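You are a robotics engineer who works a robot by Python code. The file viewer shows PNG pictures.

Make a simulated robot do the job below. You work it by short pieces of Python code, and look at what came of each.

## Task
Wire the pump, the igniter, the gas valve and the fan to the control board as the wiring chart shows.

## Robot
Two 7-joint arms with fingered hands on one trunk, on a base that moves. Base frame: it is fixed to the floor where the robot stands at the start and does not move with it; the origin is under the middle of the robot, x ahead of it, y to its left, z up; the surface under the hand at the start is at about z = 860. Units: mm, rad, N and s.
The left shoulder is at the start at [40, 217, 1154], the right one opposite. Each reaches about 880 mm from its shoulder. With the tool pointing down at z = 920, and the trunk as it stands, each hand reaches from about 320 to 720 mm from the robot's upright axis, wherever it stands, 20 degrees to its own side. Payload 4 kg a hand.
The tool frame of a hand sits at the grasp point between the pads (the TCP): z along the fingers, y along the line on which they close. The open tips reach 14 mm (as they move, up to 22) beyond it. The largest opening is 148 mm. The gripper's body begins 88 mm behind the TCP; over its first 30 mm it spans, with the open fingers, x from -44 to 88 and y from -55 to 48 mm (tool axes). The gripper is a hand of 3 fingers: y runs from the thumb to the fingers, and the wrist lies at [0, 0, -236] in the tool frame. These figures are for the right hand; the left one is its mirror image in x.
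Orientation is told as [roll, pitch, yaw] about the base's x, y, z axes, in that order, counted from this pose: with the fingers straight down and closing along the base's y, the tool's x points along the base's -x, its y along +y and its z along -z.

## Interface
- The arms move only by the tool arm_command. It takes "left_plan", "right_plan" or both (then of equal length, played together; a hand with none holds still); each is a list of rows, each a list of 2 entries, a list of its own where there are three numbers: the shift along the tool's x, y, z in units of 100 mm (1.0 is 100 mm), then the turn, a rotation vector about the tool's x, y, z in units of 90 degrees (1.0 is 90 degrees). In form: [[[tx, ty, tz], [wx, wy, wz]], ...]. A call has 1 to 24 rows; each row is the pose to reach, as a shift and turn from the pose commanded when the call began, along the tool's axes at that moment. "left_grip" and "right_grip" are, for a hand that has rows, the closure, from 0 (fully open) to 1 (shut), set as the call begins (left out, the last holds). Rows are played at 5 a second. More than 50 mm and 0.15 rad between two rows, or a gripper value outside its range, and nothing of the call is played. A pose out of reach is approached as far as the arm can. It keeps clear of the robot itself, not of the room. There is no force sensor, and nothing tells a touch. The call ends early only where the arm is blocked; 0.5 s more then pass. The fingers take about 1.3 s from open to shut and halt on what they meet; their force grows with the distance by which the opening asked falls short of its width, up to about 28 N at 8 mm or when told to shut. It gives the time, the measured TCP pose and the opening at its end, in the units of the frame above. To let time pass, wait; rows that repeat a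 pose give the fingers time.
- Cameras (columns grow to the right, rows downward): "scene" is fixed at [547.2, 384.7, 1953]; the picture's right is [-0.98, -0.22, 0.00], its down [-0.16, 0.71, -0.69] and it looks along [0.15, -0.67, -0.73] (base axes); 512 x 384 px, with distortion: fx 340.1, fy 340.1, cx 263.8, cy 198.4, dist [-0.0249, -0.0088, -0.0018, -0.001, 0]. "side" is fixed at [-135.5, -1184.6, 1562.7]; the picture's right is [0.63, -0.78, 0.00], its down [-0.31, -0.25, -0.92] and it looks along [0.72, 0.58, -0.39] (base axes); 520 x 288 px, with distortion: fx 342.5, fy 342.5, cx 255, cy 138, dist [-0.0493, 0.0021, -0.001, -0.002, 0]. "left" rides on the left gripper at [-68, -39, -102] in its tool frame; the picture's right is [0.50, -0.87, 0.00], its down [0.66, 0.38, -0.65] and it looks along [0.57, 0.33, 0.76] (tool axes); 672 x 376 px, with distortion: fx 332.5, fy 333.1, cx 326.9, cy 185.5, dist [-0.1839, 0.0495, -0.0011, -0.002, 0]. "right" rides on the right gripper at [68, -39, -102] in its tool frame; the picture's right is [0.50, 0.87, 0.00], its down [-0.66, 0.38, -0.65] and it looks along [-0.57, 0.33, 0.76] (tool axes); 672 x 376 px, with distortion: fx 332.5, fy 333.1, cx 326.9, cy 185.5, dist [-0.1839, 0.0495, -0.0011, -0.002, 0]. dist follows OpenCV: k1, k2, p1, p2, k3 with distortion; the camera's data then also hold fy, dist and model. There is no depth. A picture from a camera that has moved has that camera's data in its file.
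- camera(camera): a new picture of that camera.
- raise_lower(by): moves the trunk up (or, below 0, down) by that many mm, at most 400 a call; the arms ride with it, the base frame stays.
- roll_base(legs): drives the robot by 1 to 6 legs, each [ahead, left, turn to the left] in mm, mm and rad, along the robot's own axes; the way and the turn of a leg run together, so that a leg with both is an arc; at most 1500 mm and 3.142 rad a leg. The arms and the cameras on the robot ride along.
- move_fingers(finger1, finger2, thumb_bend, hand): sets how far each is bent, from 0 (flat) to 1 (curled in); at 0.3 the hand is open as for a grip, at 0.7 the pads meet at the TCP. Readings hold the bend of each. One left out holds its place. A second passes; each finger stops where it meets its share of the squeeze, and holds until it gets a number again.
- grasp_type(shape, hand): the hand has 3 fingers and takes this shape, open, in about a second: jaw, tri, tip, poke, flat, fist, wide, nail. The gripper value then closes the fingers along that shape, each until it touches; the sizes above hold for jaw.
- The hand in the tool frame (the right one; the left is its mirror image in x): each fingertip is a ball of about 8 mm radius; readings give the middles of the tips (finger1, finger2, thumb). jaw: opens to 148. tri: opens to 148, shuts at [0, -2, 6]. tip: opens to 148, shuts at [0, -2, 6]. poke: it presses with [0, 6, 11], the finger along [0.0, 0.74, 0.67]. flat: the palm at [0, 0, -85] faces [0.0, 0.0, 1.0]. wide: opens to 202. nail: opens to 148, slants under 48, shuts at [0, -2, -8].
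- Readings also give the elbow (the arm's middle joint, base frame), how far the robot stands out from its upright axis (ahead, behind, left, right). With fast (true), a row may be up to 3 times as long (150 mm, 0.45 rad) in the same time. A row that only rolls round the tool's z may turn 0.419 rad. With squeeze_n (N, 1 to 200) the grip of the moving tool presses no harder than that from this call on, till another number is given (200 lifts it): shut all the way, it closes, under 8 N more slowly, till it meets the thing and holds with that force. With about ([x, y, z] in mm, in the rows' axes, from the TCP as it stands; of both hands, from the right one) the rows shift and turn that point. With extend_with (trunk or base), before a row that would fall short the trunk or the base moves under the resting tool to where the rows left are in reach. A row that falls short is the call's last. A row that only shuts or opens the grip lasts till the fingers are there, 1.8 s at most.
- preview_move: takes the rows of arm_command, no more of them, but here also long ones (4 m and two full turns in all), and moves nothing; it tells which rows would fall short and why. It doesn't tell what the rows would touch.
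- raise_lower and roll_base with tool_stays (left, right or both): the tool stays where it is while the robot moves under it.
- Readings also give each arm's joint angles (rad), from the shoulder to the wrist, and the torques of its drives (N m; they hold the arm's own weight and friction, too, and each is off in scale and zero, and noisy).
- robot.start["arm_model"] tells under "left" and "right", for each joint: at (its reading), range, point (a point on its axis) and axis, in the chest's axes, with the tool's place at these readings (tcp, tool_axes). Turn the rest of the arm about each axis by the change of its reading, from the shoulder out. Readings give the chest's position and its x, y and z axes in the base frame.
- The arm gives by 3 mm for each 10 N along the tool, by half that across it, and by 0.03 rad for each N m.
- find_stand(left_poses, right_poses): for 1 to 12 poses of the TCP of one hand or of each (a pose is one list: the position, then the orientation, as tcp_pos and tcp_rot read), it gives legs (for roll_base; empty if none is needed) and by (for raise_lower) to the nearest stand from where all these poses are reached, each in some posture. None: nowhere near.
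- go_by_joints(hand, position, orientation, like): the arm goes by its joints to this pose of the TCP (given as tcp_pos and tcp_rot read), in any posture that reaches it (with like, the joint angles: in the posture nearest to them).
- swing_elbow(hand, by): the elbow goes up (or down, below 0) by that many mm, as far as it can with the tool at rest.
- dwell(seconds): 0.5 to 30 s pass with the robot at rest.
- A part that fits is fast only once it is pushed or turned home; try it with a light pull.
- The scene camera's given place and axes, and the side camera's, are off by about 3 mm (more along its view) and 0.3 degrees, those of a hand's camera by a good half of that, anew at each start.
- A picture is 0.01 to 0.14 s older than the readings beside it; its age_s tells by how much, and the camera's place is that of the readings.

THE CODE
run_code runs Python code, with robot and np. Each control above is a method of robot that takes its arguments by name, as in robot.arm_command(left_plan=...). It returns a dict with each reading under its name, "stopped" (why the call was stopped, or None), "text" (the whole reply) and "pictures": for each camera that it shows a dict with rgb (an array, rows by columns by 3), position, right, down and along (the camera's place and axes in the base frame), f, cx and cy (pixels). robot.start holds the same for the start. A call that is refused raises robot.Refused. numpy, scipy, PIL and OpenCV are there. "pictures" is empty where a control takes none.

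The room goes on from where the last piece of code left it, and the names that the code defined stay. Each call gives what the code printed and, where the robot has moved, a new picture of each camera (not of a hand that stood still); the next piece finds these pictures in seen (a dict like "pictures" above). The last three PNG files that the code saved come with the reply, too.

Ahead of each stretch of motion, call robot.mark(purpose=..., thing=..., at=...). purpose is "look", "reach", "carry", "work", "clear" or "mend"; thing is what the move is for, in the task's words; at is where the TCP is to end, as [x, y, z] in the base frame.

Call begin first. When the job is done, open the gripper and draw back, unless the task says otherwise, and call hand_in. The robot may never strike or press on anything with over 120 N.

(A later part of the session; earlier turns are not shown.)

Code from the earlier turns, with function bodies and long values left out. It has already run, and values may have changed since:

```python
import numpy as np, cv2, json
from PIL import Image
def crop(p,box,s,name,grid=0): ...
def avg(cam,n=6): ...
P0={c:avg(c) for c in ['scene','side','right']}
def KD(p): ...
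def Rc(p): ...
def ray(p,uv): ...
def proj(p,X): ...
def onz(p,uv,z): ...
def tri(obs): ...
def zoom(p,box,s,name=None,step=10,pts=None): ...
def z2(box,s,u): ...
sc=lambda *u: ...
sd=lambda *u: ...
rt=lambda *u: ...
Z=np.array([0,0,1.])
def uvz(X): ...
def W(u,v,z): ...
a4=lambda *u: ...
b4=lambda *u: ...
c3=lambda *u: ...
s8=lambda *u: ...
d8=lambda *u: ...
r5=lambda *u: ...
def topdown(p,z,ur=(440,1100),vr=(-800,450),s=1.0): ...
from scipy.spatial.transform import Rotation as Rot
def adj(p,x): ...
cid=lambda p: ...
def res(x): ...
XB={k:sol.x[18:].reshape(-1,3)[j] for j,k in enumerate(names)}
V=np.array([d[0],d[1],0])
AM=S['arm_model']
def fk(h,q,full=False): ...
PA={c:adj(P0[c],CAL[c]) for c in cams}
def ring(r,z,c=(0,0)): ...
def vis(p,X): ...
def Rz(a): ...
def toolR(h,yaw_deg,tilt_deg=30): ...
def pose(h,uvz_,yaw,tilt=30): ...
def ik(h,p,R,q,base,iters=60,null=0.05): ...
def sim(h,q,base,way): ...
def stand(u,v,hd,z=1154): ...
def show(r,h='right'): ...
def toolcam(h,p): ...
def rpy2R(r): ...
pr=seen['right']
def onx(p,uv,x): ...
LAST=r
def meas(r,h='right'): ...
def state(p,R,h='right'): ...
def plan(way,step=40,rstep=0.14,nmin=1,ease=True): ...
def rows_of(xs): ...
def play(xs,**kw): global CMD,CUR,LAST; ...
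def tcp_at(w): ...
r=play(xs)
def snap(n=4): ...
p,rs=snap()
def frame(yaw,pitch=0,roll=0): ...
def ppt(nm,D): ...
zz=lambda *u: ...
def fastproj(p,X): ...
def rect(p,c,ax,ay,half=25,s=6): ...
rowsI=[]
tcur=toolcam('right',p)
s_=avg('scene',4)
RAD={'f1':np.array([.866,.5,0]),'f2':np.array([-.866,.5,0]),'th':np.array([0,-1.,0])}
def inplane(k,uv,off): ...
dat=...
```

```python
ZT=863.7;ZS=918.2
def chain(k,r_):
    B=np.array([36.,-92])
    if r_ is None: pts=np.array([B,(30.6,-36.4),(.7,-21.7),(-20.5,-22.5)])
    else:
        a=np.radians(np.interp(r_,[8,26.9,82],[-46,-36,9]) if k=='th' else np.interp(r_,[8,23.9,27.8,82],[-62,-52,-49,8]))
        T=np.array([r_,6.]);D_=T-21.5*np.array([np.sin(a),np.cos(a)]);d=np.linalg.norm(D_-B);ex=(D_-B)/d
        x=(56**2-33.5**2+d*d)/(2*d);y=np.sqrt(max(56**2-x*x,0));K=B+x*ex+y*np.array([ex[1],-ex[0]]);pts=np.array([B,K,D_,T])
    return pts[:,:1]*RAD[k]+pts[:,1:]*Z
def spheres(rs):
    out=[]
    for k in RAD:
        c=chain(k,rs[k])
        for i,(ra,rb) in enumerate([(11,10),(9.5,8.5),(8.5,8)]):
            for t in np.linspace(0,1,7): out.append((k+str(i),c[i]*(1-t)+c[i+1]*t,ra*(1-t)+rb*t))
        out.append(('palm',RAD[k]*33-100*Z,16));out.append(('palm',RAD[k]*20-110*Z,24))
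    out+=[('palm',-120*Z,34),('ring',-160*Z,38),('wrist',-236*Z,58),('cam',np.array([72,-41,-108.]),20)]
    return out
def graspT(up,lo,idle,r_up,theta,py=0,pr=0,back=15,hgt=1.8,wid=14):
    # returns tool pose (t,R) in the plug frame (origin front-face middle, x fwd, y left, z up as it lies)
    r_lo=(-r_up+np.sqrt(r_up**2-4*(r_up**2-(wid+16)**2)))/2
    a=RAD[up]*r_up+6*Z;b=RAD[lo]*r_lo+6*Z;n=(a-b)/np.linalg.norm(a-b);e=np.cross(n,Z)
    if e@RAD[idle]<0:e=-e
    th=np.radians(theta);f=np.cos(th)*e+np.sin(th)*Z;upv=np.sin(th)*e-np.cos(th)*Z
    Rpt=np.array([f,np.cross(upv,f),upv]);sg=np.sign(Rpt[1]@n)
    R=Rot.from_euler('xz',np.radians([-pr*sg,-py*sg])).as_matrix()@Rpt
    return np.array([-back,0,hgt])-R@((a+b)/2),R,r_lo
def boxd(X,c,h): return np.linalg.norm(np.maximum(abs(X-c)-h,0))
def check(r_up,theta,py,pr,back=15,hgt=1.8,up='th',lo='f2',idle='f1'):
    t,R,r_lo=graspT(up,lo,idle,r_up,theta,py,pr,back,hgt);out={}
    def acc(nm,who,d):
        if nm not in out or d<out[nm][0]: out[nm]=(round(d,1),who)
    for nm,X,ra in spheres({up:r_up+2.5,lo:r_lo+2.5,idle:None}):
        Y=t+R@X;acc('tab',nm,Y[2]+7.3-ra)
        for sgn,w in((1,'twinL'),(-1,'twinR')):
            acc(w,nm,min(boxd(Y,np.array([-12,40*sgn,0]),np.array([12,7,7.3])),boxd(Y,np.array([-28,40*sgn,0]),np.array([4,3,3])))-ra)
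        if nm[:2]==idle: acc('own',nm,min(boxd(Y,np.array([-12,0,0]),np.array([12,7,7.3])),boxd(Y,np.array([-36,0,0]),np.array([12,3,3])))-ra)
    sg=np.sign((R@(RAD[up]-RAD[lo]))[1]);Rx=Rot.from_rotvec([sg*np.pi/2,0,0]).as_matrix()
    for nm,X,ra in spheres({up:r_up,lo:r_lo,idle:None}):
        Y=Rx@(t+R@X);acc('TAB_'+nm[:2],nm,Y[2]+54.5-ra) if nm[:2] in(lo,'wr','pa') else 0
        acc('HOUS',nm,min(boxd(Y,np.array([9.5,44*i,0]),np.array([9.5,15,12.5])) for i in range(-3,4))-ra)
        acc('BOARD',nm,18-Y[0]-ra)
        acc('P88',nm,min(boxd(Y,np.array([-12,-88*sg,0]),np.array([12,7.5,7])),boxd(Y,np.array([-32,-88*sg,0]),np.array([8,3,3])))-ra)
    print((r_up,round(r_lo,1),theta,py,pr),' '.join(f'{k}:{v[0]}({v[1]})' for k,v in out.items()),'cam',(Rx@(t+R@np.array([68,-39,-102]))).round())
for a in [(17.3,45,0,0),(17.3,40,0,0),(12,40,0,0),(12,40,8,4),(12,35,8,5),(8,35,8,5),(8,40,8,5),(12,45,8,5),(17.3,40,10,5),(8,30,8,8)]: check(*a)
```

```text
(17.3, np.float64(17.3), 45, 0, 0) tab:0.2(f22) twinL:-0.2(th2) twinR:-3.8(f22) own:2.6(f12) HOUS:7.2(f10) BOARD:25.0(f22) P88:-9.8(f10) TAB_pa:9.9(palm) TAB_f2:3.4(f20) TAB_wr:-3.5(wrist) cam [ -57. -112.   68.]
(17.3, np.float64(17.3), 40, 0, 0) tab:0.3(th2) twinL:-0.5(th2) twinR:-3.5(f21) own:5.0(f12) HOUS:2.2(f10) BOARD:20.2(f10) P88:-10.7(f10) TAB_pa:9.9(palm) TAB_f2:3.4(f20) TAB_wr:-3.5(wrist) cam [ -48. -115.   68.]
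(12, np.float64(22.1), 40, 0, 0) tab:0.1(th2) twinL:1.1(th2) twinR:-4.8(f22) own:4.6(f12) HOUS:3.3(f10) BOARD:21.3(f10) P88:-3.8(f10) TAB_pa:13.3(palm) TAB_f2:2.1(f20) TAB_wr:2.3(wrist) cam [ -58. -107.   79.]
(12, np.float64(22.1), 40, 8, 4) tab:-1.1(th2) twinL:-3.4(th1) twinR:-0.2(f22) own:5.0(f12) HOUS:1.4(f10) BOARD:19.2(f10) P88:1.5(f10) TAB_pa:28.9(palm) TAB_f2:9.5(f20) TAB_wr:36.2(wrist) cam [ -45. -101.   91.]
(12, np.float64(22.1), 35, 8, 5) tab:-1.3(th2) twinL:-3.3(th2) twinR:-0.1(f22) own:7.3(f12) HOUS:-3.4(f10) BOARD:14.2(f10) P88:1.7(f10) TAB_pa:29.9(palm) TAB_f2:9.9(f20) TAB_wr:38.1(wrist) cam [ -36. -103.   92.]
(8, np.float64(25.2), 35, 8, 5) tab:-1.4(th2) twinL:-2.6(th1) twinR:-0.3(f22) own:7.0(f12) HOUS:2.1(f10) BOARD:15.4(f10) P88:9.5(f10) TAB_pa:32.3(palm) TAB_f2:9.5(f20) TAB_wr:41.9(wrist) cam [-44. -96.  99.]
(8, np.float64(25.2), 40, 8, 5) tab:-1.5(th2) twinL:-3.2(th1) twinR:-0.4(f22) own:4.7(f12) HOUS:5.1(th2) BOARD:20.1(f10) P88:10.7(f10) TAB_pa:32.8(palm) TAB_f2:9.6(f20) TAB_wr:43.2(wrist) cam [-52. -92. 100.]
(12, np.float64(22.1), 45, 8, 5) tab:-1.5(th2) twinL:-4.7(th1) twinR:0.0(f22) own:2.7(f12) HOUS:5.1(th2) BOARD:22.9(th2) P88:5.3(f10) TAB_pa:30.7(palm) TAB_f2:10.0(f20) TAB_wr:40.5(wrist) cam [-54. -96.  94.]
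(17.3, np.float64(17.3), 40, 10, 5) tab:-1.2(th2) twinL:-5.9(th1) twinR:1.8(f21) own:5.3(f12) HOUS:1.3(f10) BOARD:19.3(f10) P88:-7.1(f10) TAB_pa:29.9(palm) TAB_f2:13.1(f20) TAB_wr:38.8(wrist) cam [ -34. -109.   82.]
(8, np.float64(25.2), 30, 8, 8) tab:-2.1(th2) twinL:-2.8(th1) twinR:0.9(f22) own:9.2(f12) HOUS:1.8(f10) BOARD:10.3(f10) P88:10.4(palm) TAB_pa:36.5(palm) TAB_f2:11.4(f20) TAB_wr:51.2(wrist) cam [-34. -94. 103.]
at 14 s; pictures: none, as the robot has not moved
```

```python
check(11,44,7,3);check(11,44,4,3)
GT=graspT('th','f2','f1',11,44,7,3)[:2]
def pose2(x,G):
    Rp=frame(x[3],x[5],x[4]);return W(*x[:3])+Rp@G[0],Rp@G[1]
def sim2(h,q,base,way,G,null=0.05):
    prev=None
    for nm,*w in way:
        if nm=='BASE': base=stand(*w);continue
        w=np.array(list(w)+[0]*(6-len(w)),float);worst=0
        if prev is None: prev=w
        n=max(1,int(max(np.linalg.norm(w[:3]-prev[:3])/30,np.linalg.norm(w[3:]-prev[3:])/6)))
        for t in np.linspace(0,1,n+1)[1:]:
            p_,R=pose2(prev+(w-prev)*t,G);q,e,el=ik(h,p_,R,q,base,null=null);worst=max(worst,e)
        print(f'{nm:6s}',q,'err %.1f'%worst,'elbow',uvz(el).round(),'wrist',uvz(p_-236*R[:,2]).round());prev=w
    return q
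qn=np.array(LAST['right_joint angles'])
for q7 in (qn[6]+4.19,qn[6]-2.09+6.283-6.283):
    q0=qn.copy();q0[6]=q7
    if abs(q7)>3: continue
    way=[('r1h',548,-215,935,118,0),('r1',548,-215,871,118,0),('up',640,-215,1020,70,30),('Cpre',870,-137,940,0,90),('C',935,-137,918,0,90),('back',850,-160,1000,10,70),('r2',513,-234,871,118,0),('hi',760,-150,1200,40,60),('hi2',800,200,1150,10,90),('pump',935,245,918,0,90),('back',830,200,1000,0,70),
('y1',717,-162,871,52,0),('A',935,-49,918,0,90),('y2',685,-138,871,52,0),('ign',935,86,918,0,90),('back',780,120,1020,40,30),('b1',677,225,871,206,0),('bb',680,0,960,90,0),('BASE',160,0,21),('F',935,-270,918,0,90),('b2',680,110,871,90,0),('gas',935,-412,918,0,90),('m',680,-100,1000,-20,40),('g1',598,-42,871,-79,0),('D',935,-181,918,0,90)]
    sim2('right',q0,stand(160,250,21),way,GT)
```

```text
(11, np.float64(22.9), 44, 7, 3) tab:-0.9(th2) twinL:-3.3(th1) twinR:-0.8(f22) own:2.9(f12) HOUS:5.4(th2) BOARD:23.2(th2) P88:4.3(f10) TAB_pa:27.3(palm) TAB_f2:8.2(f20) TAB_wr:32.4(wrist) cam [-56. -98.  92.]
(11, np.float64(22.9), 44, 4, 3) tab:-0.9(th2) twinL:-1.5(th1) twinR:-2.5(f22) own:2.5(f12) HOUS:6.2(th2) BOARD:24.0(th2) P88:4.1(f10) TAB_pa:23.2(palm) TAB_f2:6.0(f20) TAB_wr:23.9(wrist) cam [-61. -98.  90.]
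r1h    [ 1.05  1.85 -1.45  1.29 -1.38  2.08  1.02] err 0.1 elbow [ 346. -296. 1195.] wrist [ 598. -386. 1115.]
r1     [ 1.07  1.78 -1.66  1.24 -1.24  1.89  0.99] err 0.0 elbow [ 366. -293. 1176.] wrist [ 598. -386. 1051.]
up     [ 1.02  1.76 -1.08  1.07 -1.48  2.25  2.06] err 0.0 elbow [ 379. -289. 1189.] wrist [ 636. -399. 1194.]
Cpre   [ 1.61  1.4  -2.45  1.01  0.44  1.26  2.99] err 25.1 elbow [ 479. -243. 1137.] wrist [ 695. -317.  976.]
C      [ 1.14  1.   -2.57  0.22  0.79  1.68  3.  ] err 31.7 elbow [ 550. -154. 1045.] wrist [ 760. -317.  954.]
back   [ 2.28  1.52 -2.57  1.01 -0.43  1.24  3.  ] err 113.2 elbow [ 445. -264. 1159.] wrist [ 705. -345. 1095.]
r2     [ 1.69  1.91 -1.99  1.26 -1.63  2.15  0.96] err 76.1 elbow [ 316. -302. 1132.] wrist [ 563. -405. 1051.]
hi     [ 2.12  1.3  -1.53  0.53 -1.95  2.7   2.74] err 7.6 elbow [ 498. -222. 1223.] wrist [ 715. -368. 1321.]
hi2    [ 2.01  1.36 -1.98  2.05  1.2  -0.13  3.  ] err 579.4 elbow [ 493. -232. 1189.] wrist [ 659.   -8. 1186.]
pump   [ 0.81  0.88 -0.98  1.44  0.98 -0.03  2.63] err 0.3 elbow [ 552. -116.  993.] wrist [760.  65. 954.]
back   [ 0.61  1.05 -0.52  2.08  1.03 -0.91  2.94] err 0.0 elbow [ 510. -181. 1013.] wrist [ 655.   43. 1095.]
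y1     [ 1.04  1.86 -1.59  1.73  2.65 -0.55 -0.28] err 0.0 elbow [ 342. -297. 1194.] wrist [ 581. -278. 1051.]
A      [ 0.43  1.03 -0.22  0.95  2.77 -1.    1.17] err 12.3 elbow [ 487. -189.  991.] wrist [ 760. -229.  954.]
y2     [-0.61  0.88  0.94  1.89  1.97 -1.51  0.6 ] err 0.0 elbow [ 282. -256.  971.] wrist [ 549. -254. 1051.]
ign    [ 0.39  0.78 -0.05  1.32  2.08 -0.77  1.56] err 0.0 elbow [ 485. -134.  927.] wrist [760. -94. 954.]
back   [ 0.75  1.22 -0.39  1.93  1.99 -1.44  1.77] err 0.0 elbow [ 503. -214. 1075.] wrist [ 684.  -38. 1194.]
b1     [ 1.53  0.32 -1.91  0.74  2.86 -2.65 -0.75] err 155.2 elbow [ 638.  106. 1133.] wrist [ 850.  269. 1051.]
bb     [ 0.91  1.73 -1.07  1.86  2.63 -1.14 -0.07] err 138.7 elbow [ 392. -285. 1186.] wrist [ 644. -175. 1140.]
F      [ 0.42  1.05 -0.31  1.06  2.8  -0.86  1.12] err 0.1 elbow [ 484. -443.  994.] wrist [ 760. -450.  954.]
b2     [ 0.78  0.71 -0.81  2.01  1.53 -1.39  1.12] err 0.0 elbow [ 560. -316.  963.] wrist [ 644.  -65. 1051.]
gas    [ 0.91  0.98 -0.18  0.11  2.74 -1.72  1.19] err 20.4 elbow [ 533. -418. 1031.] wrist [ 760. -592.  954.]
m      [ 2.97  0.34 -0.09  0.03  1.65 -1.44 -3.  ] err 1209.7 elbow [ 345. -288. 1501.] wrist [ 486. -123. 1161.]
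g1     [ 2.97  0.2  -0.07  0.03  1.56 -1.39 -3.  ] err 1315.7 elbow [ 330. -244. 1513.] wrist [ 600.  136. 1051.]
D      [ 2.97  0.43 -0.08  0.03  1.79 -1.43 -3.  ] err 1460.4 elbow [ 354. -318. 1489.] wrist [ 760. -361.  954.]
at 14 s; pictures: none, as the robot has not moved
```

```python
def rod(a,t):
    K=np.array([[0,-a[2],a[1]],[a[2],0,-a[0]],[-a[1],a[0],0]]);return np.eye(3)+np.sin(t)*K+(1-np.cos(t))*K@K
def sub1(w,u,v):
    u=u-w*(w@u);v=v-w*(w@v);return np.arctan2(w@np.cross(u,v),u@v)
def three(a,b,c,R):
    v=R@c;k=a@b;al=(k*(b@c)-a@v)/(k*k-1);be=(k*(a@v)-b@c)/(k*k-1);n=np.cross(a,b);g2=(1-al*al-be*be-2*al*be*k)/(n@n)
    if g2<0:return []
    out=[]
    for g in (np.sqrt(g2),-np.sqrt(g2)):
        z=al*a+be*b+g*n;t2=sub1(b,c,z);t1=sub1(a,z,v);M=(rod(a,t1)@rod(b,t2)).T@R;x=np.cross(c,b);out.append((t1,t2,sub1(c,x,M@x)))
    return out
wrap=lambda a:(a+np.pi)%(2*np.pi)-np.pi
def basefr(base): Rb=Rz(base[2]);return np.array([base[0],base[1],base[3]])+Rb@np.array([3,-3,0]),Rb
def allik(h,p,R,base,sw=np.radians(np.arange(-20,130,7.5))):
    m=AM[h];A=[np.array(a)/np.linalg.norm(a) for a in m['axis']];Pn=np.array(m['point']);at=np.array(m['at']);rg=np.array(m['range'])
    c,Rb=basefr(base);pt=Rb.T@(p-c);Rt=Rb.T@R;T=np.array(m['tool_axes']).T;u_,_,vt=np.linalg.svd(T);T=u_@vt
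    Rtot=Rt@T.T;w=pt+Rtot@(Pn[5]-np.array(m['tcp']));s=Pn[1];d=np.linalg.norm(w-s)
    ts=np.linspace(rg[3,0],rg[3,1],30)-at[3];ds=[np.linalg.norm(Pn[3]+rod(A[3],t)@(Pn[5]-Pn[3])-s) for t in ts]
    i0=int(np.argmax(ds))
    if d>ds[i0] or d<ds[-1]:return []
    t4=np.interp(-d,-np.array(ds[i0:]),ts[i0:]);w0=Pn[3]+rod(A[3],t4)@(Pn[5]-Pn[3])-s;e0=Pn[3]-s
    def fr(a,b): a=a/np.linalg.norm(a);b=b-a*(a@b);b/=np.linalg.norm(b);return np.array([a,b,np.cross(a,b)]).T
    n=(w-s)/d;dn=fr(n,-Z)[:,1];side=np.cross(n,dn)*(1 if h=='left' else -1)
    out=[]
    for a in sw:
        Rs=fr(n,np.cos(a)*dn+np.sin(a)*side)@fr(w0,e0).T
        for t123 in three(A[0],A[1],A[2],Rs):
            for t567 in three(A[4],A[5],A[6],(Rs@rod(A[3],t4)).T@Rtot):
                q=at+np.r_[t123,t4,t567];q=wrap(q);mg=np.minimum(q-rg[:,0],rg[:,1]-q)
                if np.delete(mg,3).min()>0: out.append((np.degrees(a),q,np.delete(mg,3).min(),c+Rb@(s+Rs@e0)))
    return out
def listing(h,x,G,base,nm='',sw=np.radians([30,60,90,120])):
    p_,R=pose2(list(x)+[0]*(6-len(x)),G);sol=allik(h,p_,R,base,sw);print(nm,x)
    for a,q,mg,el in sol:
        if abs(q[2])<2.3: print('    sw %3d'%a,q,'mg %.2f'%mg,'elbow',uvz(el).round())
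st=stand(160,250,21)
for nm,x in [('r1',(548,-215,871,118,0)),('C',(935,-137,918,0,90)),('pump',(935,245,918,0,90)),('y1',(717,-162,871,52,0)),('A',(935,-49,918,0,90))]: listing('right',x,GT,st,nm)
st=stand(160,50,21)
for nm,x in [('r1',(548,-215,871,118,0)),('C',(935,-137,918,0,90))]: listing('right',x,GT,st,nm)
```

```text
r1 (548, -215, 871, 118, 0)
    sw  90 [-1.03  1.25  0.96  1.24 -1.87  2.31  1.  ] mg 0.12 elbow [ 338. -295. 1094.]
    sw  90 [ 2.11  1.89 -2.19  1.24 -1.87  2.31  1.  ] mg 0.38 elbow [ 338. -295. 1094.]
    sw 119 [ 1.15  1.78 -1.71  1.24 -1.27  1.91  1.  ] mg 0.78 elbow [ 363. -294. 1171.]
C (935, -137, 918, 0, 90)
pump (935, 245, 918, 0, 90)
    sw  29 [ 0.5   0.49 -0.12  1.44  1.44 -0.7   1.95] mg 0.89 elbow [507. -30. 886.]
    sw  29 [ 0.5   0.49 -0.12  1.44 -2.07  0.7  -1.55] mg 0.79 elbow [507. -30. 886.]
    sw  59 [ 0.64  0.76 -0.63  1.44  1.47 -0.27  2.06] mg 0.94 elbow [533. -97. 949.]
    sw  59 [ 0.64  0.76 -0.63  1.44 -1.81  0.27 -1.21] mg 1.06 elbow [533. -97. 949.]
    sw  90 [ 1.01  0.93 -1.34  1.44 -1.36 -0.18 -1.08] mg 1.22 elbow [ 569. -122. 1034.]
    sw  90 [ 1.01  0.93 -1.34  1.44  1.69  0.18  1.98] mg 1.03 elbow [ 569. -122. 1034.]
    sw 119 [ 1.49  0.88 -2.15  1.44 -1.13 -0.62 -0.71] mg 0.41 elbow [ 604.  -97. 1119.]
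    sw 119 [ 1.49  0.88 -2.15  1.44  1.69  0.62  2.11] mg 0.41 elbow [ 604.  -97. 1119.]
y1 (717, -162, 871, 52, 0)
    sw  29 [-0.13  0.75  0.96  1.73  2.01 -2.1   0.73] mg 0.76 elbow [ 358. -194.  905.]
    sw  29 [-0.13  0.75  0.96  1.73 -2.57  2.1   2.43] mg 0.29 elbow [ 358. -194.  905.]
    sw  59 [-0.55  0.96  0.89  1.73  2.01 -1.5   0.51] mg 0.61 elbow [ 311. -261.  983.]
    sw  59 [-0.55  0.96  0.89  1.73 -2.01  1.5   2.78] mg 0.22 elbow [ 311. -261.  983.]
    sw  59 [ 2.6   2.18 -2.25  1.73  2.01 -1.5   0.51] mg 0.31 elbow [ 311. -261.  983.]
    sw  59 [ 2.6   2.18 -2.25  1.73 -2.01  1.5   2.78] mg 0.22 elbow [ 311. -261.  983.]
    sw  90 [-1.13  1.17  1.    1.73  2.15 -0.97  0.25] mg 0.02 elbow [ 305. -298. 1090.]
    sw  90 [-1.13  1.17  1.    1.73 -1.5   0.97  2.88] mg 0.02 elbow [ 305. -298. 1090.]
    sw  90 [ 2.01  1.97 -2.14  1.73  2.15 -0.97  0.25] mg 0.43 elbow [ 305. -298. 1090.]
    sw  90 [ 2.01  1.97 -2.14  1.73 -1.5   0.97  2.88] mg 0.12 elbow [ 305. -298. 1090.]
    sw 119 [ 1.    1.86 -1.57  1.73  2.67 -0.54 -0.31] mg 0.19 elbow [ 343. -297. 1196.]
    sw 119 [ 1.    1.86 -1.57  1.73 -0.74  0.54  2.56] mg 0.44 elbow [ 343. -297. 1196.]
A (935, -49, 918, 0, 90)
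    sw  29 [ 0.45  0.79  0.32  0.95  2.23 -1.31  1.48] mg 0.63 elbow [ 496. -140.  943.]
    sw  29 [ 0.45  0.79  0.32  0.95 -1.65  1.31 -2.4 ] mg 0.61 elbow [ 496. -140.  943.]
    sw  59 [ 0.42  1.   -0.14  0.95  2.68 -1.03  1.22] mg 0.18 elbow [ 486. -184.  983.]
    sw  59 [ 0.42  1.   -0.14  0.95 -1.01  1.03 -2.48] mg 0.53 elbow [ 486. -184.  983.]
    sw  90 [ 0.62  1.18 -0.8   0.95 -0.3   0.91 -2.77] mg 0.23 elbow [ 495. -208. 1039.]
    sw 119 [ 1.19  1.24 -1.82  0.95 -2.24 -1.    0.52] mg 0.62 elbow [ 520. -204. 1094.]
r1 (548, -215, 871, 118, 0)
    sw  59 [-0.4   0.97  0.66  1.94  2.71 -2.26  0.27] mg 0.16 elbow [ 338. -449.  970.]
    sw  59 [-0.4   0.97  0.66  1.94 -2.06  2.26  1.79] mg 0.61 elbow [ 338. -449.  970.]
    sw  90 [-0.97  1.26  0.81  1.94  2.6  -1.63 -0.25] mg 0.18 elbow [ 343. -493. 1087.]
    sw  90 [-0.97  1.26  0.81  1.94 -1.52  1.63  1.92] mg 0.18 elbow [ 343. -493. 1087.]
    sw 119 [ 0.63  1.78 -1.19  1.94  2.79 -1.18 -0.75] mg 0.07 elbow [ 386. -485. 1203.]
    sw 119 [ 0.63  1.78 -1.19  1.94 -1.    1.18  1.75] mg 0.78 elbow [ 386. -485. 1203.]
C (935, -137, 918, 0, 90)
    sw  29 [ 0.4   0.66  0.22  1.27  1.96 -1.04  1.64] mg 0.91 elbow [ 486. -303.  905.]
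    sw  29 [ 0.4   0.66  0.22  1.27 -1.74  1.04 -2.06] mg 0.94 elbow [ 486. -303.  905.]
    sw  59 [ 0.4   0.93 -0.23  1.27  2.38 -0.66  1.34] mg 0.48 elbow [ 486. -367.  960.]
    sw  59 [ 0.4   0.93 -0.23  1.27 -1.09  0.66 -2.14] mg 0.86 elbow [ 486. -367.  960.]
    sw  90 [ 0.69  1.15 -0.94  1.27 -0.05  0.48 -2.77] mg 0.23 elbow [ 506. -397. 1036.]
    sw 119 [ 1.38  1.18 -2.03  1.27 -1.95 -0.7   0.06] mg 0.54 elbow [ 541. -387. 1112.]
    sw 119 [ 1.38  1.18 -2.03  1.27  0.83  0.7   2.84] mg 0.17 elbow [ 541. -387. 1112.]
at 14 s; pictures: none, as the robot has not moved
```

```python
for a in [(17.3,42,0,0),(17.3,42,7,3),(17.3,42,7,0),(15,42,7,3),(13,42,7,3),(17.3,45,7,3),(17.3,38,7,3),(17.3,42,10,5)]: check(*a,up='f1',lo='f2',idle='th')
G1=graspT('f1','f2','th',17.3,42,7,3)[:2]
st=stand(160,250,21)
SW=np.radians([45,60,75,90,105,120])
for nm,x in [('r1',(548,-215,871,118,0)),('C',(935,-137,918,0,-90)),('y1',(717,-162,871,52,0)),('A',(935,-49,918,0,-90)),('ign',(935,86,918,0,-90))]: listing('right',x,G1,st,nm,SW)
st=stand(160,450,21)
for nm,x in [('pump',(935,245,918,0,-90))]: listing('right',x,G1,st,nm,SW)
```

```text
(17.3, np.float64(17.3), 42, 0, 0) tab:0.3(f22) twinL:-3.6(f22) twinR:-3.6(f12) own:4.1(th2) HOUS:4.2(th0) BOARD:22.2(th0) P88:-10.7(th0) TAB_pa:9.9(palm) TAB_f2:3.4(f20) TAB_wr:-3.5(wrist) cam [-52. 114.  68.]
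(17.3, np.float64(17.3), 42, 7, 3) tab:-0.6(f12) twinL:-0.4(f22) twinR:-6.6(f12) own:4.1(th2) HOUS:3.8(th0) BOARD:21.8(th0) P88:-6.5(th0) TAB_pa:23.4(palm) TAB_f2:9.8(f20) TAB_wr:25.1(wrist) cam [-43. 110.  78.]
(17.3, np.float64(17.3), 42, 7, 0) tab:0.3(f22) twinL:-1.1(f21) twinR:-6.5(f12) own:4.1(th2) HOUS:4.2(th0) BOARD:22.2(th0) P88:-10.7(th0) TAB_pa:19.5(palm) TAB_f2:8.6(f20) TAB_wr:15.5(wrist) cam [-43. 114.  72.]
(15, np.float64(19.5), 42, 7, 3) tab:-0.7(f12) twinL:-0.4(f22) twinR:-6.9(f11) own:4.1(th2) HOUS:3.4(th0) BOARD:21.4(th0) P88:-3.4(th0) TAB_pa:24.7(palm) TAB_f2:9.0(f20) TAB_wr:27.7(wrist) cam [-46. 106.  83.]
(13, np.float64(21.3), 42, 7, 3) tab:-0.9(f11) twinL:-0.4(f22) twinR:-6.9(f11) own:4.0(th2) HOUS:3.5(th0) BOARD:21.5(th0) P88:-0.3(th0) TAB_pa:25.9(palm) TAB_f2:8.5(f20) TAB_wr:29.8(wrist) cam [-49. 103.  88.]
(17.3, np.float64(17.3), 45, 7, 3) tab:-0.7(f12) twinL:-0.7(f21) twinR:-6.9(f11) own:2.6(th2) HOUS:5.4(f12) BOARD:23.2(f12) P88:-6.0(th0) TAB_pa:23.6(palm) TAB_f2:9.9(f20) TAB_wr:25.8(wrist) cam [-48. 108.  78.]
(17.3, np.float64(17.3), 38, 7, 3) tab:-0.6(f12) twinL:0.0(f21) twinR:-6.7(f12) own:6.0(th2) HOUS:-0.2(th0) BOARD:17.8(th0) P88:-9.9(th0) TAB_pa:23.0(palm) TAB_f2:9.8(f20) TAB_wr:24.0(wrist) cam [-35. 113.  77.]
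(17.3, np.float64(17.3), 42, 10, 5) tab:-1.2(f12) twinL:1.6(f21) twinR:-7.6(f11) own:4.4(th2) HOUS:3.3(th0) BOARD:21.3(th0) P88:-4.5(th0) TAB_pa:30.1(palm) TAB_f2:13.1(f20) TAB_wr:39.5(wrist) cam [-38. 108.  83.]
r1 (548, -215, 871, 118, 0)
C (935, -137, 918, 0, -90)
    sw  45 [ 0.54  0.64 -0.33  1.39 -0.18 -1.67 -2.91] mg 0.09 elbow [517. -71. 914.]
    sw  45 [ 0.54  0.64 -0.33  1.39  1.95  1.67 -0.79] mg 0.91 elbow [517. -71. 914.]
    sw  59 [ 0.63  0.77 -0.6   1.39  0.05 -1.82 -2.69] mg 0.31 elbow [ 531. -100.  948.]
    sw  59 [ 0.63  0.77 -0.6   1.39  2.05  1.82 -0.69] mg 0.81 elbow [ 531. -100.  948.]
    sw  75 [ 0.77  0.87 -0.93  1.39  0.28 -1.93 -2.47] mg 0.53 elbow [ 548. -118.  988.]
    sw  75 [ 0.77  0.87 -0.93  1.39  2.18  1.93 -0.58] mg 0.69 elbow [ 548. -118.  988.]
    sw  90 [ 0.99  0.94 -1.32  1.39  0.5  -1.99 -2.25] mg 0.75 elbow [ 565. -124. 1030.]
    sw  90 [ 0.99  0.94 -1.32  1.39  2.33  1.99 -0.43] mg 0.53 elbow [ 565. -124. 1030.]
    sw 105 [ 1.23  0.94 -1.73  1.39  0.71 -2.01 -2.06] mg 0.83 elbow [ 584. -119. 1073.]
    sw 105 [ 1.23  0.94 -1.73  1.39  2.52  2.01 -0.25] mg 0.35 elbow [ 584. -119. 1073.]
    sw 119 [ 1.46  0.89 -2.13  1.39  0.88 -1.97 -1.89] mg 0.44 elbow [ 601. -101. 1113.]
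    sw 119 [ 1.46  0.89 -2.13  1.39  2.73  1.97 -0.04] mg 0.13 elbow [ 601. -101. 1113.]
y1 (717, -162, 871, 52, 0)
    sw  45 [-0.15  0.98  0.77  1.43  2.26 -2.08  2.82] mg 0.18 elbow [ 382. -236.  969.]
    sw  45 [-0.15  0.98  0.77  1.43 -2.29  2.08 -1.73] mg 0.57 elbow [ 382. -236.  969.]
    sw  59 [-0.35  1.09  0.73  1.43  2.3  -1.81  2.67] mg 0.34 elbow [ 366. -261. 1007.]
    sw  59 [-0.35  1.09  0.73  1.43 -1.97  1.81 -1.61] mg 0.80 elbow [ 366. -261. 1007.]
    sw  75 [-0.59  1.2   0.73  1.43  2.38 -1.56  2.51] mg 0.48 elbow [ 359. -280. 1050.]
    sw  75 [-0.59  1.2   0.73  1.43 -1.68  1.56 -1.55] mg 0.56 elbow [ 359. -280. 1050.]
    sw  90 [-0.94  1.31  0.84  1.43  2.51 -1.34  2.34] mg 0.21 elbow [ 360. -291. 1097.]
    sw  90 [-0.94  1.31  0.84  1.43 -1.39  1.34 -1.56] mg 0.21 elbow [ 360. -291. 1097.]
    sw  90 [ 2.2   1.83 -2.3   1.43  2.51 -1.34  2.34] mg 0.27 elbow [ 360. -291. 1097.]
    sw  90 [ 2.2   1.83 -2.3   1.43 -1.39  1.34 -1.56] mg 0.27 elbow [ 360. -291. 1097.]
    sw 105 [ 1.61  1.75 -1.93  1.43  2.7  -1.16  2.14] mg 0.17 elbow [ 371. -293. 1143.]
    sw 105 [ 1.61  1.75 -1.93  1.43 -1.08  1.16 -1.64] mg 0.63 elbow [ 371. -293. 1143.]
    sw 119 [ 0.74  1.74 -1.29  1.43 -0.74  1.03 -1.79] mg 0.82 elbow [ 390. -286. 1187.]
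A (935, -49, 918, 0, -90)
    sw  45 [ 0.66  0.53 -0.52  1.36 -0.11 -1.89 -2.78] mg 0.22 elbow [540. -23. 917.]
    sw  45 [ 0.66  0.53 -0.52  1.36  1.82  1.89 -0.85] mg 0.93 elbow [540. -23. 917.]
    sw  59 [ 0.76  0.65 -0.79  1.36  0.16 -2.05 -2.55] mg 0.45 elbow [559. -48. 950.]
    sw  59 [ 0.76  0.65 -0.79  1.36  1.93  2.05 -0.78] mg 0.82 elbow [559. -48. 950.]
    sw  75 [ 0.91  0.73 -1.11  1.36  0.43 -2.16 -2.31] mg 0.69 elbow [577. -63. 989.]
    sw  75 [ 0.91  0.73 -1.11  1.36  2.07  2.16 -0.68] mg 0.70 elbow [577. -63. 989.]
    sw  90 [ 1.1   0.77 -1.46  1.36  0.69 -2.22 -2.09] mg 0.64 elbow [ 596.  -66. 1031.]
    sw  90 [ 1.1   0.77 -1.46  1.36  2.25  2.22 -0.53] mg 0.61 elbow [ 596.  -66. 1031.]
    sw 105 [ 1.3   0.76 -1.81  1.36  0.92 -2.22 -1.91] mg 0.64 elbow [ 612.  -57. 1073.]
    sw 105 [ 1.3   0.76 -1.81  1.36  2.48  2.22 -0.34] mg 0.38 elbow [ 612.  -57. 1073.]
    sw 119 [ 1.47  0.7  -2.15  1.36  1.09 -2.15 -1.77] mg 0.41 elbow [ 625.  -37. 1111.]
    sw 119 [ 1.47  0.7  -2.15  1.36  2.74  2.15 -0.12] mg 0.12 elbow [ 625.  -37. 1111.]
ign (935, 86, 918, 0, -90)
    sw  45 [ 0.84  0.31 -0.75  1.14 -0.01 -2.12 -2.57] mg 0.43 elbow [569.  76. 937.]
    sw  45 [ 0.84  0.31 -0.75  1.14  1.67  2.12 -0.88] mg 0.71 elbow [569.  76. 937.]
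    sw  59 [ 0.95  0.39 -1.02  1.14  0.31 -2.27 -2.34] mg 0.59 elbow [588.  59. 965.]
    sw  59 [ 0.95  0.39 -1.02  1.14  1.81  2.27 -0.84] mg 0.59 elbow [588.  59. 965.]
    sw  75 [ 1.07  0.44 -1.3   1.14  0.63 -2.37 -2.12] mg 0.49 elbow [606.  51. 998.]
    sw  75 [ 1.07  0.44 -1.3   1.14  1.99  2.37 -0.76] mg 0.49 elbow [606.  51. 998.]
    sw  90 [ 1.2   0.45 -1.59  1.14  0.92 -2.41 -1.93] mg 0.45 elbow [ 620.   52. 1033.]
    sw  90 [ 1.2   0.45 -1.59  1.14  2.22  2.41 -0.62] mg 0.45 elbow [ 620.   52. 1033.]
    sw 105 [ 1.34  0.43 -1.87  1.14  1.15 -2.37 -1.79] mg 0.49 elbow [ 631.   61. 1068.]
    sw 105 [ 1.34  0.43 -1.87  1.14  2.51  2.37 -0.43] mg 0.36 elbow [ 631.   61. 1068.]
    sw 119 [ 1.46  0.38 -2.15  1.14  1.33 -2.27 -1.71] mg 0.41 elbow [ 637.   80. 1101.]
    sw 119 [ 1.46  0.38 -2.15  1.14  2.83  2.27 -0.21] mg 0.04 elbow [ 637.   80. 1101.]
pump (935, 245, 918, 0, -90)
    sw  45 [ 0.79  0.39 -0.69  1.24 -0.04 -2.07 -2.63] mg 0.37 elbow [562. 243. 929.]
    sw  45 [ 0.79  0.39 -0.69  1.24  1.7   2.07 -0.89] mg 0.79 elbow [562. 243. 929.]
    sw  59 [ 0.89  0.48 -0.96  1.24  0.27 -2.22 -2.4 ] mg 0.60 elbow [582. 223. 959.]
    sw  59 [ 0.89  0.48 -0.96  1.24  1.83  2.22 -0.84] mg 0.64 elbow [582. 223. 959.]
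    sw  75 [ 1.03  0.53 -1.25  1.24  0.59 -2.34 -2.16] mg 0.52 elbow [601. 213. 994.]
    sw  75 [ 1.03  0.53 -1.25  1.24  2.    2.34 -0.75] mg 0.52 elbow [601. 213. 994.]
    sw  90 [ 1.18  0.56 -1.56  1.24  0.87 -2.39 -1.96] mg 0.48 elbow [ 617.  213. 1032.]
    sw  90 [ 1.18  0.56 -1.56  1.24  2.21  2.39 -0.61] mg 0.48 elbow [ 617.  213. 1032.]
    sw 105 [ 1.33  0.54 -1.86  1.24  1.1  -2.36 -1.8 ] mg 0.51 elbow [ 629.  223. 1070.]
    sw 105 [ 1.33  0.54 -1.86  1.24  2.48  2.36 -0.42] mg 0.38 elbow [ 629.  223. 1070.]
    sw 119 [ 1.47  0.48 -2.16  1.24  1.27 -2.26 -1.7 ] mg 0.41 elbow [ 638.  242. 1106.]
    sw 119 [ 1.47  0.48 -2.16  1.24  2.79  2.26 -0.18] mg 0.07 elbow [ 638.  242. 1106.]
at 14 s; pictures: none, as the robot has not moved
```

```python
def summary(x,G,base,sign,h='right'):
    p_,R=pose2(list(x)+[0]*(6-len(x)),G);sol=[s for s in allik(h,p_,R,base,np.radians(np.arange(15,125,15))) if np.sign(s[1][5])==sign and abs(s[1][2])<2.2]
    return ' | '.join('%d:%.1f,%.1f,%.1f z%d'%(a+.1,q[4],q[5],q[6],el[2]) for a,q,mg,el in sol)+(' q4=%.2f'%sol[0][1][3] if sol else '')
for st_ in [(160,80,21,1154),(160,80,21,1230),(160,0,21,1200),(160,130,5,1200)]:
    print(st_)
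    for nm,x in [('r1',(548,-215,871,118,0)),('r2',(513,-234,871,118,0)),('mid',(720,-170,1000,60,45)),('C',(935,-137,918,0,90)),('pump',(935,245,918,0,90)),('y1',(717,-162,871,52,0)),('A',(935,-49,918,0,90)),('ign',(935,86,918,0,90))]: print('  ',nm,summary(x,GT,stand(*st_),-1))
```

```text
(160, 80, 21, 1154)
   r1 60:2.8,-2.4,0.3 z975 | 75:2.7,-2.0,-0.0 z1029 | 90:2.7,-1.7,-0.3 z1087 | 105:2.7,-1.5,-0.5 z1146 | 120:2.8,-1.3,-0.8 z1200 q4=1.86
   r2 60:2.9,-2.4,0.3 z971 | 75:2.7,-2.1,-0.0 z1027 | 90:2.7,-1.8,-0.3 z1087 | 90:2.7,-1.8,-0.3 z1087 | 105:2.7,-1.5,-0.5 z1146 | 120:2.8,-1.3,-0.8 z1202 q4=1.91
   mid 45:2.8,-2.3,1.6 z1019 | 60:2.8,-2.0,1.3 z1058 | 75:2.8,-1.8,1.1 z1104 q4=1.48
   C 15:1.9,-1.3,1.7 z897 | 30:2.0,-1.1,1.6 z912 | 45:2.2,-0.9,1.5 z934 | 60:2.5,-0.7,1.3 z964 | 75:2.8,-0.6,1.0 z999 | 105:-2.5,-0.6,0.4 z1074 | 120:-2.1,-0.8,0.2 z1108 q4=1.21
   pump 15:1.0,-0.6,2.1 z888 | 30:0.9,-0.5,2.3 z903 | 45:0.7,-0.3,2.7 z928 | 60:0.3,-0.3,-3.0 z959 | 75:-0.3,-0.3,-2.2 z996 | 90:-0.6,-0.4,-1.7 z1036 | 105:-0.7,-0.5,-1.3 z1075 | 120:-0.6,-0.7,-1.0 z1112 q4=1.28
   y1 15:1.9,-2.4,1.2 z841 | 30:1.8,-2.0,1.1 z866 | 45:1.7,-1.7,1.1 z905 | 60:1.6,-1.4,1.1 z957 | 75:1.5,-1.1,1.1 z1017 | 90:1.4,-0.8,1.1 z1081 | 105:1.3,-0.6,1.2 z1145 | 120:1.0,-0.3,1.5 z1205 q4=2.16
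   A 15:1.7,-1.1,1.8 z877 | 30:1.8,-0.9,1.7 z894 | 45:1.9,-0.7,1.6 z920 | 60:2.2,-0.5,1.5 z953 | 75:2.7,-0.3,1.1 z992 | 90:-2.8,-0.3,0.4 z1035 | 105:-2.1,-0.4,-0.1 z1077 | 120:-1.7,-0.6,-0.2 z1116 q4=1.37
   ign 15:1.4,-0.9,1.9 z869 | 30:1.4,-0.7,2.0 z886 | 45:1.4,-0.5,2.0 z913 | 60:1.4,-0.3,2.2 z948 | 75:0.7,-0.1,2.9 z989 | 90:-1.2,-0.2,-1.2 z1034 | 105:-1.2,-0.4,-0.9 z1078 | 120:-1.1,-0.6,-0.7 z1119 q4=1.44
(160, 80, 21, 1230)
   r1 45:2.9,-2.8,0.5 z973 | 60:2.6,-2.3,0.1 z1015 | 75:2.5,-2.0,-0.2 z1064 | 90:2.5,-1.7,-0.4 z1117 | 105:2.6,-1.4,-0.6 z1170 | 120:2.7,-1.2,-0.9 z1219 q4=1.75
   r2 60:2.6,-2.4,0.1 z1012 | 75:2.5,-2.0,-0.2 z1062 | 90:2.5,-1.7,-0.4 z1116 | 120:2.7,-1.2,-0.9 z1220 q4=1.81
   mid 30:2.7,-2.6,1.7 z1024 | 45:2.6,-2.2,1.4 z1053 | 60:2.6,-1.9,1.2 z1091 | 75:2.7,-1.7,1.0 z1136 | 90:2.8,-1.5,0.8 z1183 q4=1.45
   C 15:2.0,-1.3,1.4 z966 | 30:2.2,-1.1,1.3 z976 | 45:2.4,-1.0,1.2 z994 | 60:2.7,-0.8,1.0 z1016 | 90:-2.9,-0.7,0.6 z1070 | 105:-2.5,-0.8,0.4 z1098 | 120:-2.1,-0.9,0.2 z1124 q4=0.98
   pump 15:1.3,-0.4,1.6 z955 | 30:1.3,-0.3,1.7 z967 | 45:1.2,-0.1,2.0 z986 | 60:-0.9,-0.1,-2.0 z1010 | 75:-1.2,-0.2,-1.4 z1039 | 90:-1.1,-0.4,-1.2 z1069 | 105:-1.0,-0.6,-1.0 z1100 | 120:-0.9,-0.7,-0.8 z1129 q4=1.07
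   y1 15:1.6,-2.1,0.8 z894 | 30:1.6,-1.8,0.8 z916 | 45:1.5,-1.5,0.8 z951 | 60:1.5,-1.3,0.9 z997 | 75:1.4,-1.0,0.9 z1050 | 90:1.3,-0.7,1.0 z1108 | 105:1.1,-0.5,1.2 z1165 | 120:0.6,-0.3,1.6 z1219 q4=2.05
   A 15:1.8,-1.1,1.5 z943 | 30:2.0,-0.9,1.4 z956 | 45:2.2,-0.7,1.3 z977 | 60:2.5,-0.6,1.0 z1003 | 90:-2.7,-0.5,0.3 z1068 | 105:-2.2,-0.6,-0.0 z1102 | 120:-1.8,-0.7,-0.1 z1133 q4=1.17
   ign 15:1.6,-0.8,1.6 z933 | 30:1.7,-0.6,1.5 z947 | 45:1.9,-0.4,1.5 z969 | 60:2.3,-0.2,1.1 z998 | 75:-2.6,-0.1,-0.1 z1031 | 90:-1.8,-0.3,-0.6 z1067 | 105:-1.5,-0.5,-0.7 z1103 | 120:-1.3,-0.7,-0.6 z1136 q4=1.25
(160, 0, 21, 1200)
   r1 45:2.7,-2.5,0.5 z939 | 60:2.5,-2.1,0.2 z986 | 75:2.4,-1.8,-0.0 z1041 | 90:2.4,-1.5,-0.2 z1100 | 105:2.5,-1.2,-0.4 z1159 | 120:2.6,-1.0,-0.7 z1214 q4=1.99
   r2 45:2.8,-2.6,0.6 z934 | 60:2.5,-2.2,0.2 z982 | 75:2.4,-1.8,-0.0 z1038 | 90:2.4,-1.5,-0.2 z1098 | 120:2.6,-1.0,-0.7 z1214 q4=2.06
   mid 30:2.6,-2.4,1.8 z990 | 45:2.5,-2.0,1.5 z1023 | 60:2.5,-1.8,1.3 z1066 | 75:2.6,-1.5,1.1 z1117 | 90:2.7,-1.3,0.9 z1171 q4=1.65
   C 15:1.8,-1.1,1.6 z917 | 30:1.9,-0.9,1.5 z931 | 45:2.1,-0.7,1.4 z954 | 60:2.4,-0.5,1.2 z984 | 90:-2.7,-0.4,0.3 z1055 | 105:-2.2,-0.5,-0.0 z1092 | 120:-1.8,-0.7,-0.1 z1126 q4=1.24
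   pump 15:1.0,-0.3,1.8 z955 | 30:0.9,-0.2,2.1 z966 | 45:0.3,-0.1,2.9 z983 | 60:-0.6,-0.2,-2.2 z1005 | 75:-0.9,-0.3,-1.7 z1030 | 90:-0.9,-0.4,-1.3 z1058 | 105:-0.8,-0.5,-1.1 z1085 | 120:-0.7,-0.6,-0.9 z1111 q4=0.94
   y1 15:1.5,-2.1,1.1 z863 | 30:1.5,-1.9,1.1 z886 | 45:1.4,-1.6,1.2 z924 | 60:1.3,-1.4,1.2 z973 | 75:1.2,-1.1,1.3 z1030 | 90:1.0,-0.9,1.5 z1092 | 105:0.8,-0.7,1.8 z1153 q4=2.21
   A 15:1.6,-0.9,1.7 z907 | 30:1.7,-0.7,1.6 z923 | 45:1.8,-0.5,1.6 z947 | 60:2.1,-0.3,1.4 z978 | 90:-2.2,-0.3,-0.3 z1054 | 105:-1.7,-0.4,-0.5 z1093 | 120:-1.4,-0.7,-0.5 z1130 q4=1.33
   ign 15:1.3,-0.7,1.8 z912 | 30:1.3,-0.5,1.9 z927 | 45:1.3,-0.3,2.0 z950 | 60:0.8,-0.1,2.6 z981 | 75:-0.9,-0.1,-1.7 z1016 | 90:-1.1,-0.3,-1.2 z1054 | 105:-1.1,-0.5,-1.0 z1092 | 120:-0.9,-0.7,-0.8 z1128 q4=1.29
(160, 130, 5, 1200)
   r1 60:2.7,-2.4,0.1 z1016 | 75:2.6,-2.1,-0.2 z1061 | 90:2.7,-1.8,-0.4 z1109 | 105:2.8,-1.6,-0.6 z1158 q4=1.53
   r2 60:2.7,-2.5,0.1 z1011 | 75:2.7,-2.1,-0.2 z1058 | 90:2.7,-1.8,-0.4 z1108 | 105:2.7,-1.6,-0.6 z1159 q4=1.60
   mid 30:2.7,-2.7,1.6 z1053 | 45:2.7,-2.3,1.4 z1075 | 60:2.8,-2.1,1.2 z1103 | 75:2.9,-1.9,1.0 z1137 q4=1.10
   C 15:2.1,-1.3,1.2 z1022 | 30:2.4,-1.3,1.1 z1026 | 45:2.6,-1.2,1.1 z1032 | 90:-2.8,-1.1,0.8 z1060 | 105:-2.5,-1.1,0.7 z1070 | 120:-2.2,-1.1,0.7 z1080 q4=0.46
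   pump 15:1.6,-0.5,1.4 z971 | 30:1.8,-0.4,1.4 z980 | 45:2.1,-0.3,1.2 z995 | 60:2.8,-0.2,0.7 z1013 | 75:-2.5,-0.2,-0.1 z1035 | 90:-1.8,-0.3,-0.5 z1059 | 105:-1.5,-0.4,-0.5 z1082 | 120:-1.3,-0.6,-0.4 z1104 q4=0.82
   y1 15:1.6,-2.1,0.8 z893 | 30:1.6,-1.8,0.8 z915 | 45:1.6,-1.6,0.8 z949 | 60:1.6,-1.3,0.8 z994 | 75:1.6,-1.0,0.8 z1047 | 90:1.6,-0.8,0.8 z1104 | 105:1.6,-0.5,0.8 z1160 q4=1.86
   A 15:1.9,-1.1,1.3 z970 | 30:2.1,-1.0,1.3 z979 | 45:2.4,-0.9,1.2 z994 | 60:2.7,-0.8,1.0 z1013 | 90:-2.8,-0.7,0.6 z1059 | 105:-2.4,-0.7,0.4 z1082 | 120:-2.0,-0.8,0.3 z1104 q4=0.83
   ign 15:1.7,-0.8,1.4 z949 | 30:1.9,-0.7,1.4 z961 | 45:2.1,-0.5,1.3 z978 | 60:2.5,-0.4,1.0 z1002 | 90:-2.5,-0.4,0.1 z1057 | 105:-2.0,-0.5,-0.1 z1086 | 120:-1.6,-0.6,-0.2 z1113 q4=0.99
at 14 s; pictures: none, as the robot has not moved
```

```python
GT=graspT('th','f2','f1',11.5,43,7,3,back=15,hgt=2.5)[:2]
def jpath(h,q0,q1,base,n=10):
    c,Rb=basefr(base)
    for t in np.linspace(0,1,n+1):
        x,R,pp,aa=fk(h,q0+(q1-q0)*t,True);print('  tcp',uvz(c+Rb@x).round(),'wrist',uvz(c+Rb@pp[5]).round(),'elbow',uvz(c+Rb@pp[3]).round())
st=stand(160,30,21,1214)
hov=np.array([548,-215,871+60,118,0,0.])
p_,R_=pose2(hov,GT)
sol=[s for s in allik('right',p_,R_,st) if s[1][5]<0]
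for s in sol: print(round(s[0]),s[1],round(s[2],2),uvz(s[3]).round())
q0=np.array(LAST['right_joint angles'])
cand=[s for s in sol if abs(s[0]-105)<1]
for s in cand: print(s[1]);jpath('right',q0,s[1],st)
```

```text
48 [-0.22  0.85  0.64  2.    2.83 -2.55  0.63] 0.03 [ 354. -435.  987.]
48 [ 2.93  2.3  -2.5   2.    2.83 -2.55  0.63] 0.03 [ 354. -435.  987.]
55 [-0.3   0.92  0.62  2.    2.7  -2.32  0.42] 0.16 [ 348. -455. 1011.]
55 [ 2.84  2.22 -2.52  2.    2.7  -2.32  0.42] 0.04 [ 348. -455. 1011.]
63 [-0.4   1.    0.61  2.    2.63 -2.13  0.27] 0.24 [ 344. -472. 1038.]
63 [ 2.74  2.14 -2.54  2.    2.63 -2.13  0.27] 0.03 [ 344. -472. 1038.]
70 [-0.51  1.08  0.61  2.    2.58 -1.96  0.13] 0.28 [ 343. -487. 1066.]
70 [ 2.63  2.06 -2.53  2.    2.58 -1.96  0.13] 0.03 [ 343. -487. 1066.]
78 [-0.63  1.16  0.63  2.    2.55 -1.8   0.01] 0.31 [ 344. -499. 1096.]
78 [ 2.51  1.98 -2.51  2.    2.55 -1.8   0.01] 0.06 [ 344. -499. 1096.]
85 [-0.79  1.23  0.69  2.    2.54 -1.66 -0.11] 0.32 [ 348. -507. 1127.]
85 [ 2.35  1.91 -2.45  2.    2.54 -1.66 -0.11] 0.12 [ 348. -507. 1127.]
92 [-1.01  1.3   0.81  2.    2.55 -1.52 -0.22] 0.14 [ 354. -512. 1158.]
92 [ 2.13  1.84 -2.33  2.    2.55 -1.52 -0.22] 0.24 [ 354. -512. 1158.]
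100 [ 1.8   1.78 -2.1   2.    2.58 -1.39 -0.34] 0.29 [ 362. -514. 1189.]
108 [ 1.33  1.75 -1.73  2.    2.62 -1.27 -0.46] 0.24 [ 373. -512. 1219.]
115 [ 0.79  1.75 -1.29  2.    2.68 -1.16 -0.6 ] 0.18 [ 386. -507. 1248.]
123 [ 0.36  1.8  -0.96  2.    2.77 -1.07 -0.74] 0.1 [ 400. -498. 1276.]
at 14 s; pictures: none, as the robot has not moved
```

```python
st=stand(160,20,21,1234)
hov=np.array([548,-215,871+70,118,0,0.])
p_,R_=pose2(hov,GT)
sol=[s for s in allik('right',p_,R_,st) if s[1][5]<0 and s[1][0]<0]
s=min(sol,key=lambda s:abs(s[0]-70));QH=s[1];print(s)
jpath('right',q0,QH,st,14)
for nm,x in [('r1',(548,-215,871,118,0)),('mid',(720,-170,1000,60,45)),('C',(935,-137,918,0,90)),('hi',(760,-150,1200,30,80)),('hi2',(800,200,1150,0,90)),('pump',(935,245,918,0,90)),('y1',(717,-162,871,52,0)),('A',(935,-49,918,0,90)),('ign',(935,86,918,0,90))]: print('  ',nm,summary(x,GT,st,-1))
# what the hand camera would see at hover
def camat(pT,RT,h='right'):
    q=toolcam(h,P0['right']);q['position']=pT+RT@q['position']
    for k in('right','down','along'):q[k]=RT@q[k]
    return q
for dz,dy,dx in [(70,0,0),(50,0,0),(40,0,-20),(25,0,0),(0,0,0)]:
    x=hov.copy();x[2]=871+dz;x[:2]+=dx*np.array([np.cos(np.radians(118)),np.sin(np.radians(118))])
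    c=camat(*pose2(x,GT));print(dz,dy,dx,proj(c,[W(548,-215,871)+frame(118)@np.array(a) for a in [(10,0,6),(0,0,7),(-24,0,7)]]).round().tolist())
```

```text
(np.float64(70.0), array([-0.48,  1.07,  0.55,  2.01,  2.53, -1.93,  0.13]), np.float64(0.3291188548969983), array([ 141.65, -585.08, 1079.73]))
  tcp [ 544. -458. 1027.] wrist [ 597. -563. 1232.] elbow [ 326. -528. 1290.]
  tcp [ 612. -393. 1043.] wrist [ 625. -529. 1234.] elbow [ 351. -523. 1290.]
  tcp [ 674. -325. 1071.] wrist [ 648. -495. 1232.] elbow [ 374. -518. 1285.]
  tcp [ 728. -267. 1109.] wrist [ 665. -462. 1225.] elbow [ 395. -513. 1275.]
  tcp [ 776. -228. 1148.] wrist [ 678. -431. 1216.] elbow [ 413. -508. 1262.]
  tcp [ 819. -213. 1177.] wrist [ 685. -404. 1205.] elbow [ 426. -503. 1246.]
  tcp [ 856. -217. 1184.] wrist [ 688. -382. 1194.] elbow [ 436. -498. 1227.]
  tcp [ 880. -231. 1165.] wrist [ 687. -364. 1182.] elbow [ 441. -495. 1206.]
  tcp [ 887. -246. 1122.] wrist [ 682. -352. 1171.] elbow [ 441. -492. 1185.]
  tcp [ 870. -253. 1065.] wrist [ 675. -345. 1160.] elbow [ 436. -490. 1163.]
  tcp [ 829. -249. 1010.] wrist [ 665. -343. 1150.] elbow [ 427. -489. 1142.]
  tcp [ 768. -239.  967.] wrist [ 652. -347. 1141.] elbow [ 412. -489. 1122.]
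  tcp [ 696. -228.  944.] wrist [ 636. -355. 1134.] elbow [ 394. -490. 1105.]
  tcp [ 620. -224.  941.] wrist [ 618. -367. 1128.] elbow [ 371. -492. 1090.]
  tcp [ 548. -229.  953.] wrist [ 597. -383. 1125.] elbow [ 345. -493. 1080.]
   r1 45:2.6,-2.5,0.4 z965 | 60:2.4,-2.1,0.1 z1009 | 75:2.4,-1.8,-0.1 z1061 | 90:2.4,-1.5,-0.3 z1117 | 105:2.4,-1.2,-0.5 z1172 | 120:2.6,-1.0,-0.7 z1224 q4=1.91
   mid 30:2.6,-2.4,1.7 z1014 | 45:2.5,-2.1,1.5 z1045 | 60:2.5,-1.8,1.3 z1086 | 75:2.6,-1.6,1.1 z1134 | 90:2.7,-1.4,0.9 z1185 q4=1.58
   C 15:1.9,-1.2,1.4 z956 | 30:2.1,-1.0,1.3 z967 | 45:2.3,-0.8,1.2 z986 | 60:2.6,-0.7,1.0 z1011 | 90:-2.8,-0.6,0.4 z1070 | 105:-2.3,-0.7,0.2 z1101 | 120:-1.9,-0.8,0.1 z1130 q4=1.08
   hi 15:2.5,-2.1,2.5 z1048 | 30:2.5,-1.8,2.3 z1070 | 45:2.5,-1.5,2.1 z1104 | 60:2.7,-1.3,1.9 z1148 | 75:2.8,-1.1,1.6 z1199 | 105:-2.9,-1.0,1.0 z1309 | 120:-2.5,-1.0,0.8 z1361 q4=1.68
   hi2 15:0.7,-1.3,2.9 z965 | 45:0.6,-1.1,-2.9 z1028 | 60:0.5,-1.1,-2.6 z1079 | 75:0.4,-1.0,-2.3 z1138 | 90:0.3,-1.0,-2.0 z1201 | 105:0.2,-1.0,-1.7 z1264 q4=2.01
   pump 15:1.5,-0.3,1.4 z982 | 30:1.6,-0.2,1.5 z991 | 45:2.0,-0.0,1.2 z1006 | 60:-1.7,-0.1,-1.2 z1026 | 75:-1.4,-0.2,-1.1 z1048 | 90:-1.2,-0.4,-1.0 z1072 | 105:-1.0,-0.5,-0.9 z1097 | 120:-0.9,-0.7,-0.7 z1119 q4=0.87
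   y1 15:1.5,-2.1,1.0 z891 | 30:1.4,-1.8,1.0 z914 | 45:1.4,-1.5,1.0 z950 | 60:1.3,-1.3,1.1 z996 | 75:1.2,-1.0,1.2 z1050 | 90:1.0,-0.8,1.4 z1108 | 105:0.8,-0.6,1.6 z1166 q4=2.13
   A 15:1.8,-1.0,1.5 z942 | 30:1.9,-0.8,1.4 z955 | 45:2.1,-0.6,1.3 z976 | 60:2.5,-0.4,1.0 z1003 | 90:-2.5,-0.4,0.0 z1069 | 105:-2.0,-0.5,-0.2 z1103 | 120:-1.6,-0.7,-0.3 z1135 q4=1.19
   ign 15:1.5,-0.7,1.6 z943 | 30:1.6,-0.5,1.6 z956 | 45:1.8,-0.3,1.5 z976 | 60:2.4,-0.1,1.0 z1004 | 75:-2.1,-0.1,-0.6 z1035 | 90:-1.6,-0.3,-0.8 z1069 | 105:-1.3,-0.5,-0.7 z1103 | 120:-1.1,-0.7,-0.6 z1135 q4=1.19
70 0 0 [[270.0, 106.0], [259.0, 118.0], [228.0, 147.0]]
50 0 0 [[290.0, 113.0], [278.0, 125.0], [246.0, 157.0]]
40 0 -20 [[327.0, 92.0], [315.0, 104.0], [284.0, 135.0]]
25 0 0 [[320.0, 123.0], [308.0, 137.0], [273.0, 173.0]]
0 0 0 [[358.0, 135.0], [345.0, 152.0], [307.0, 193.0]]
at 14 s; pictures: none, as the robot has not moved
```

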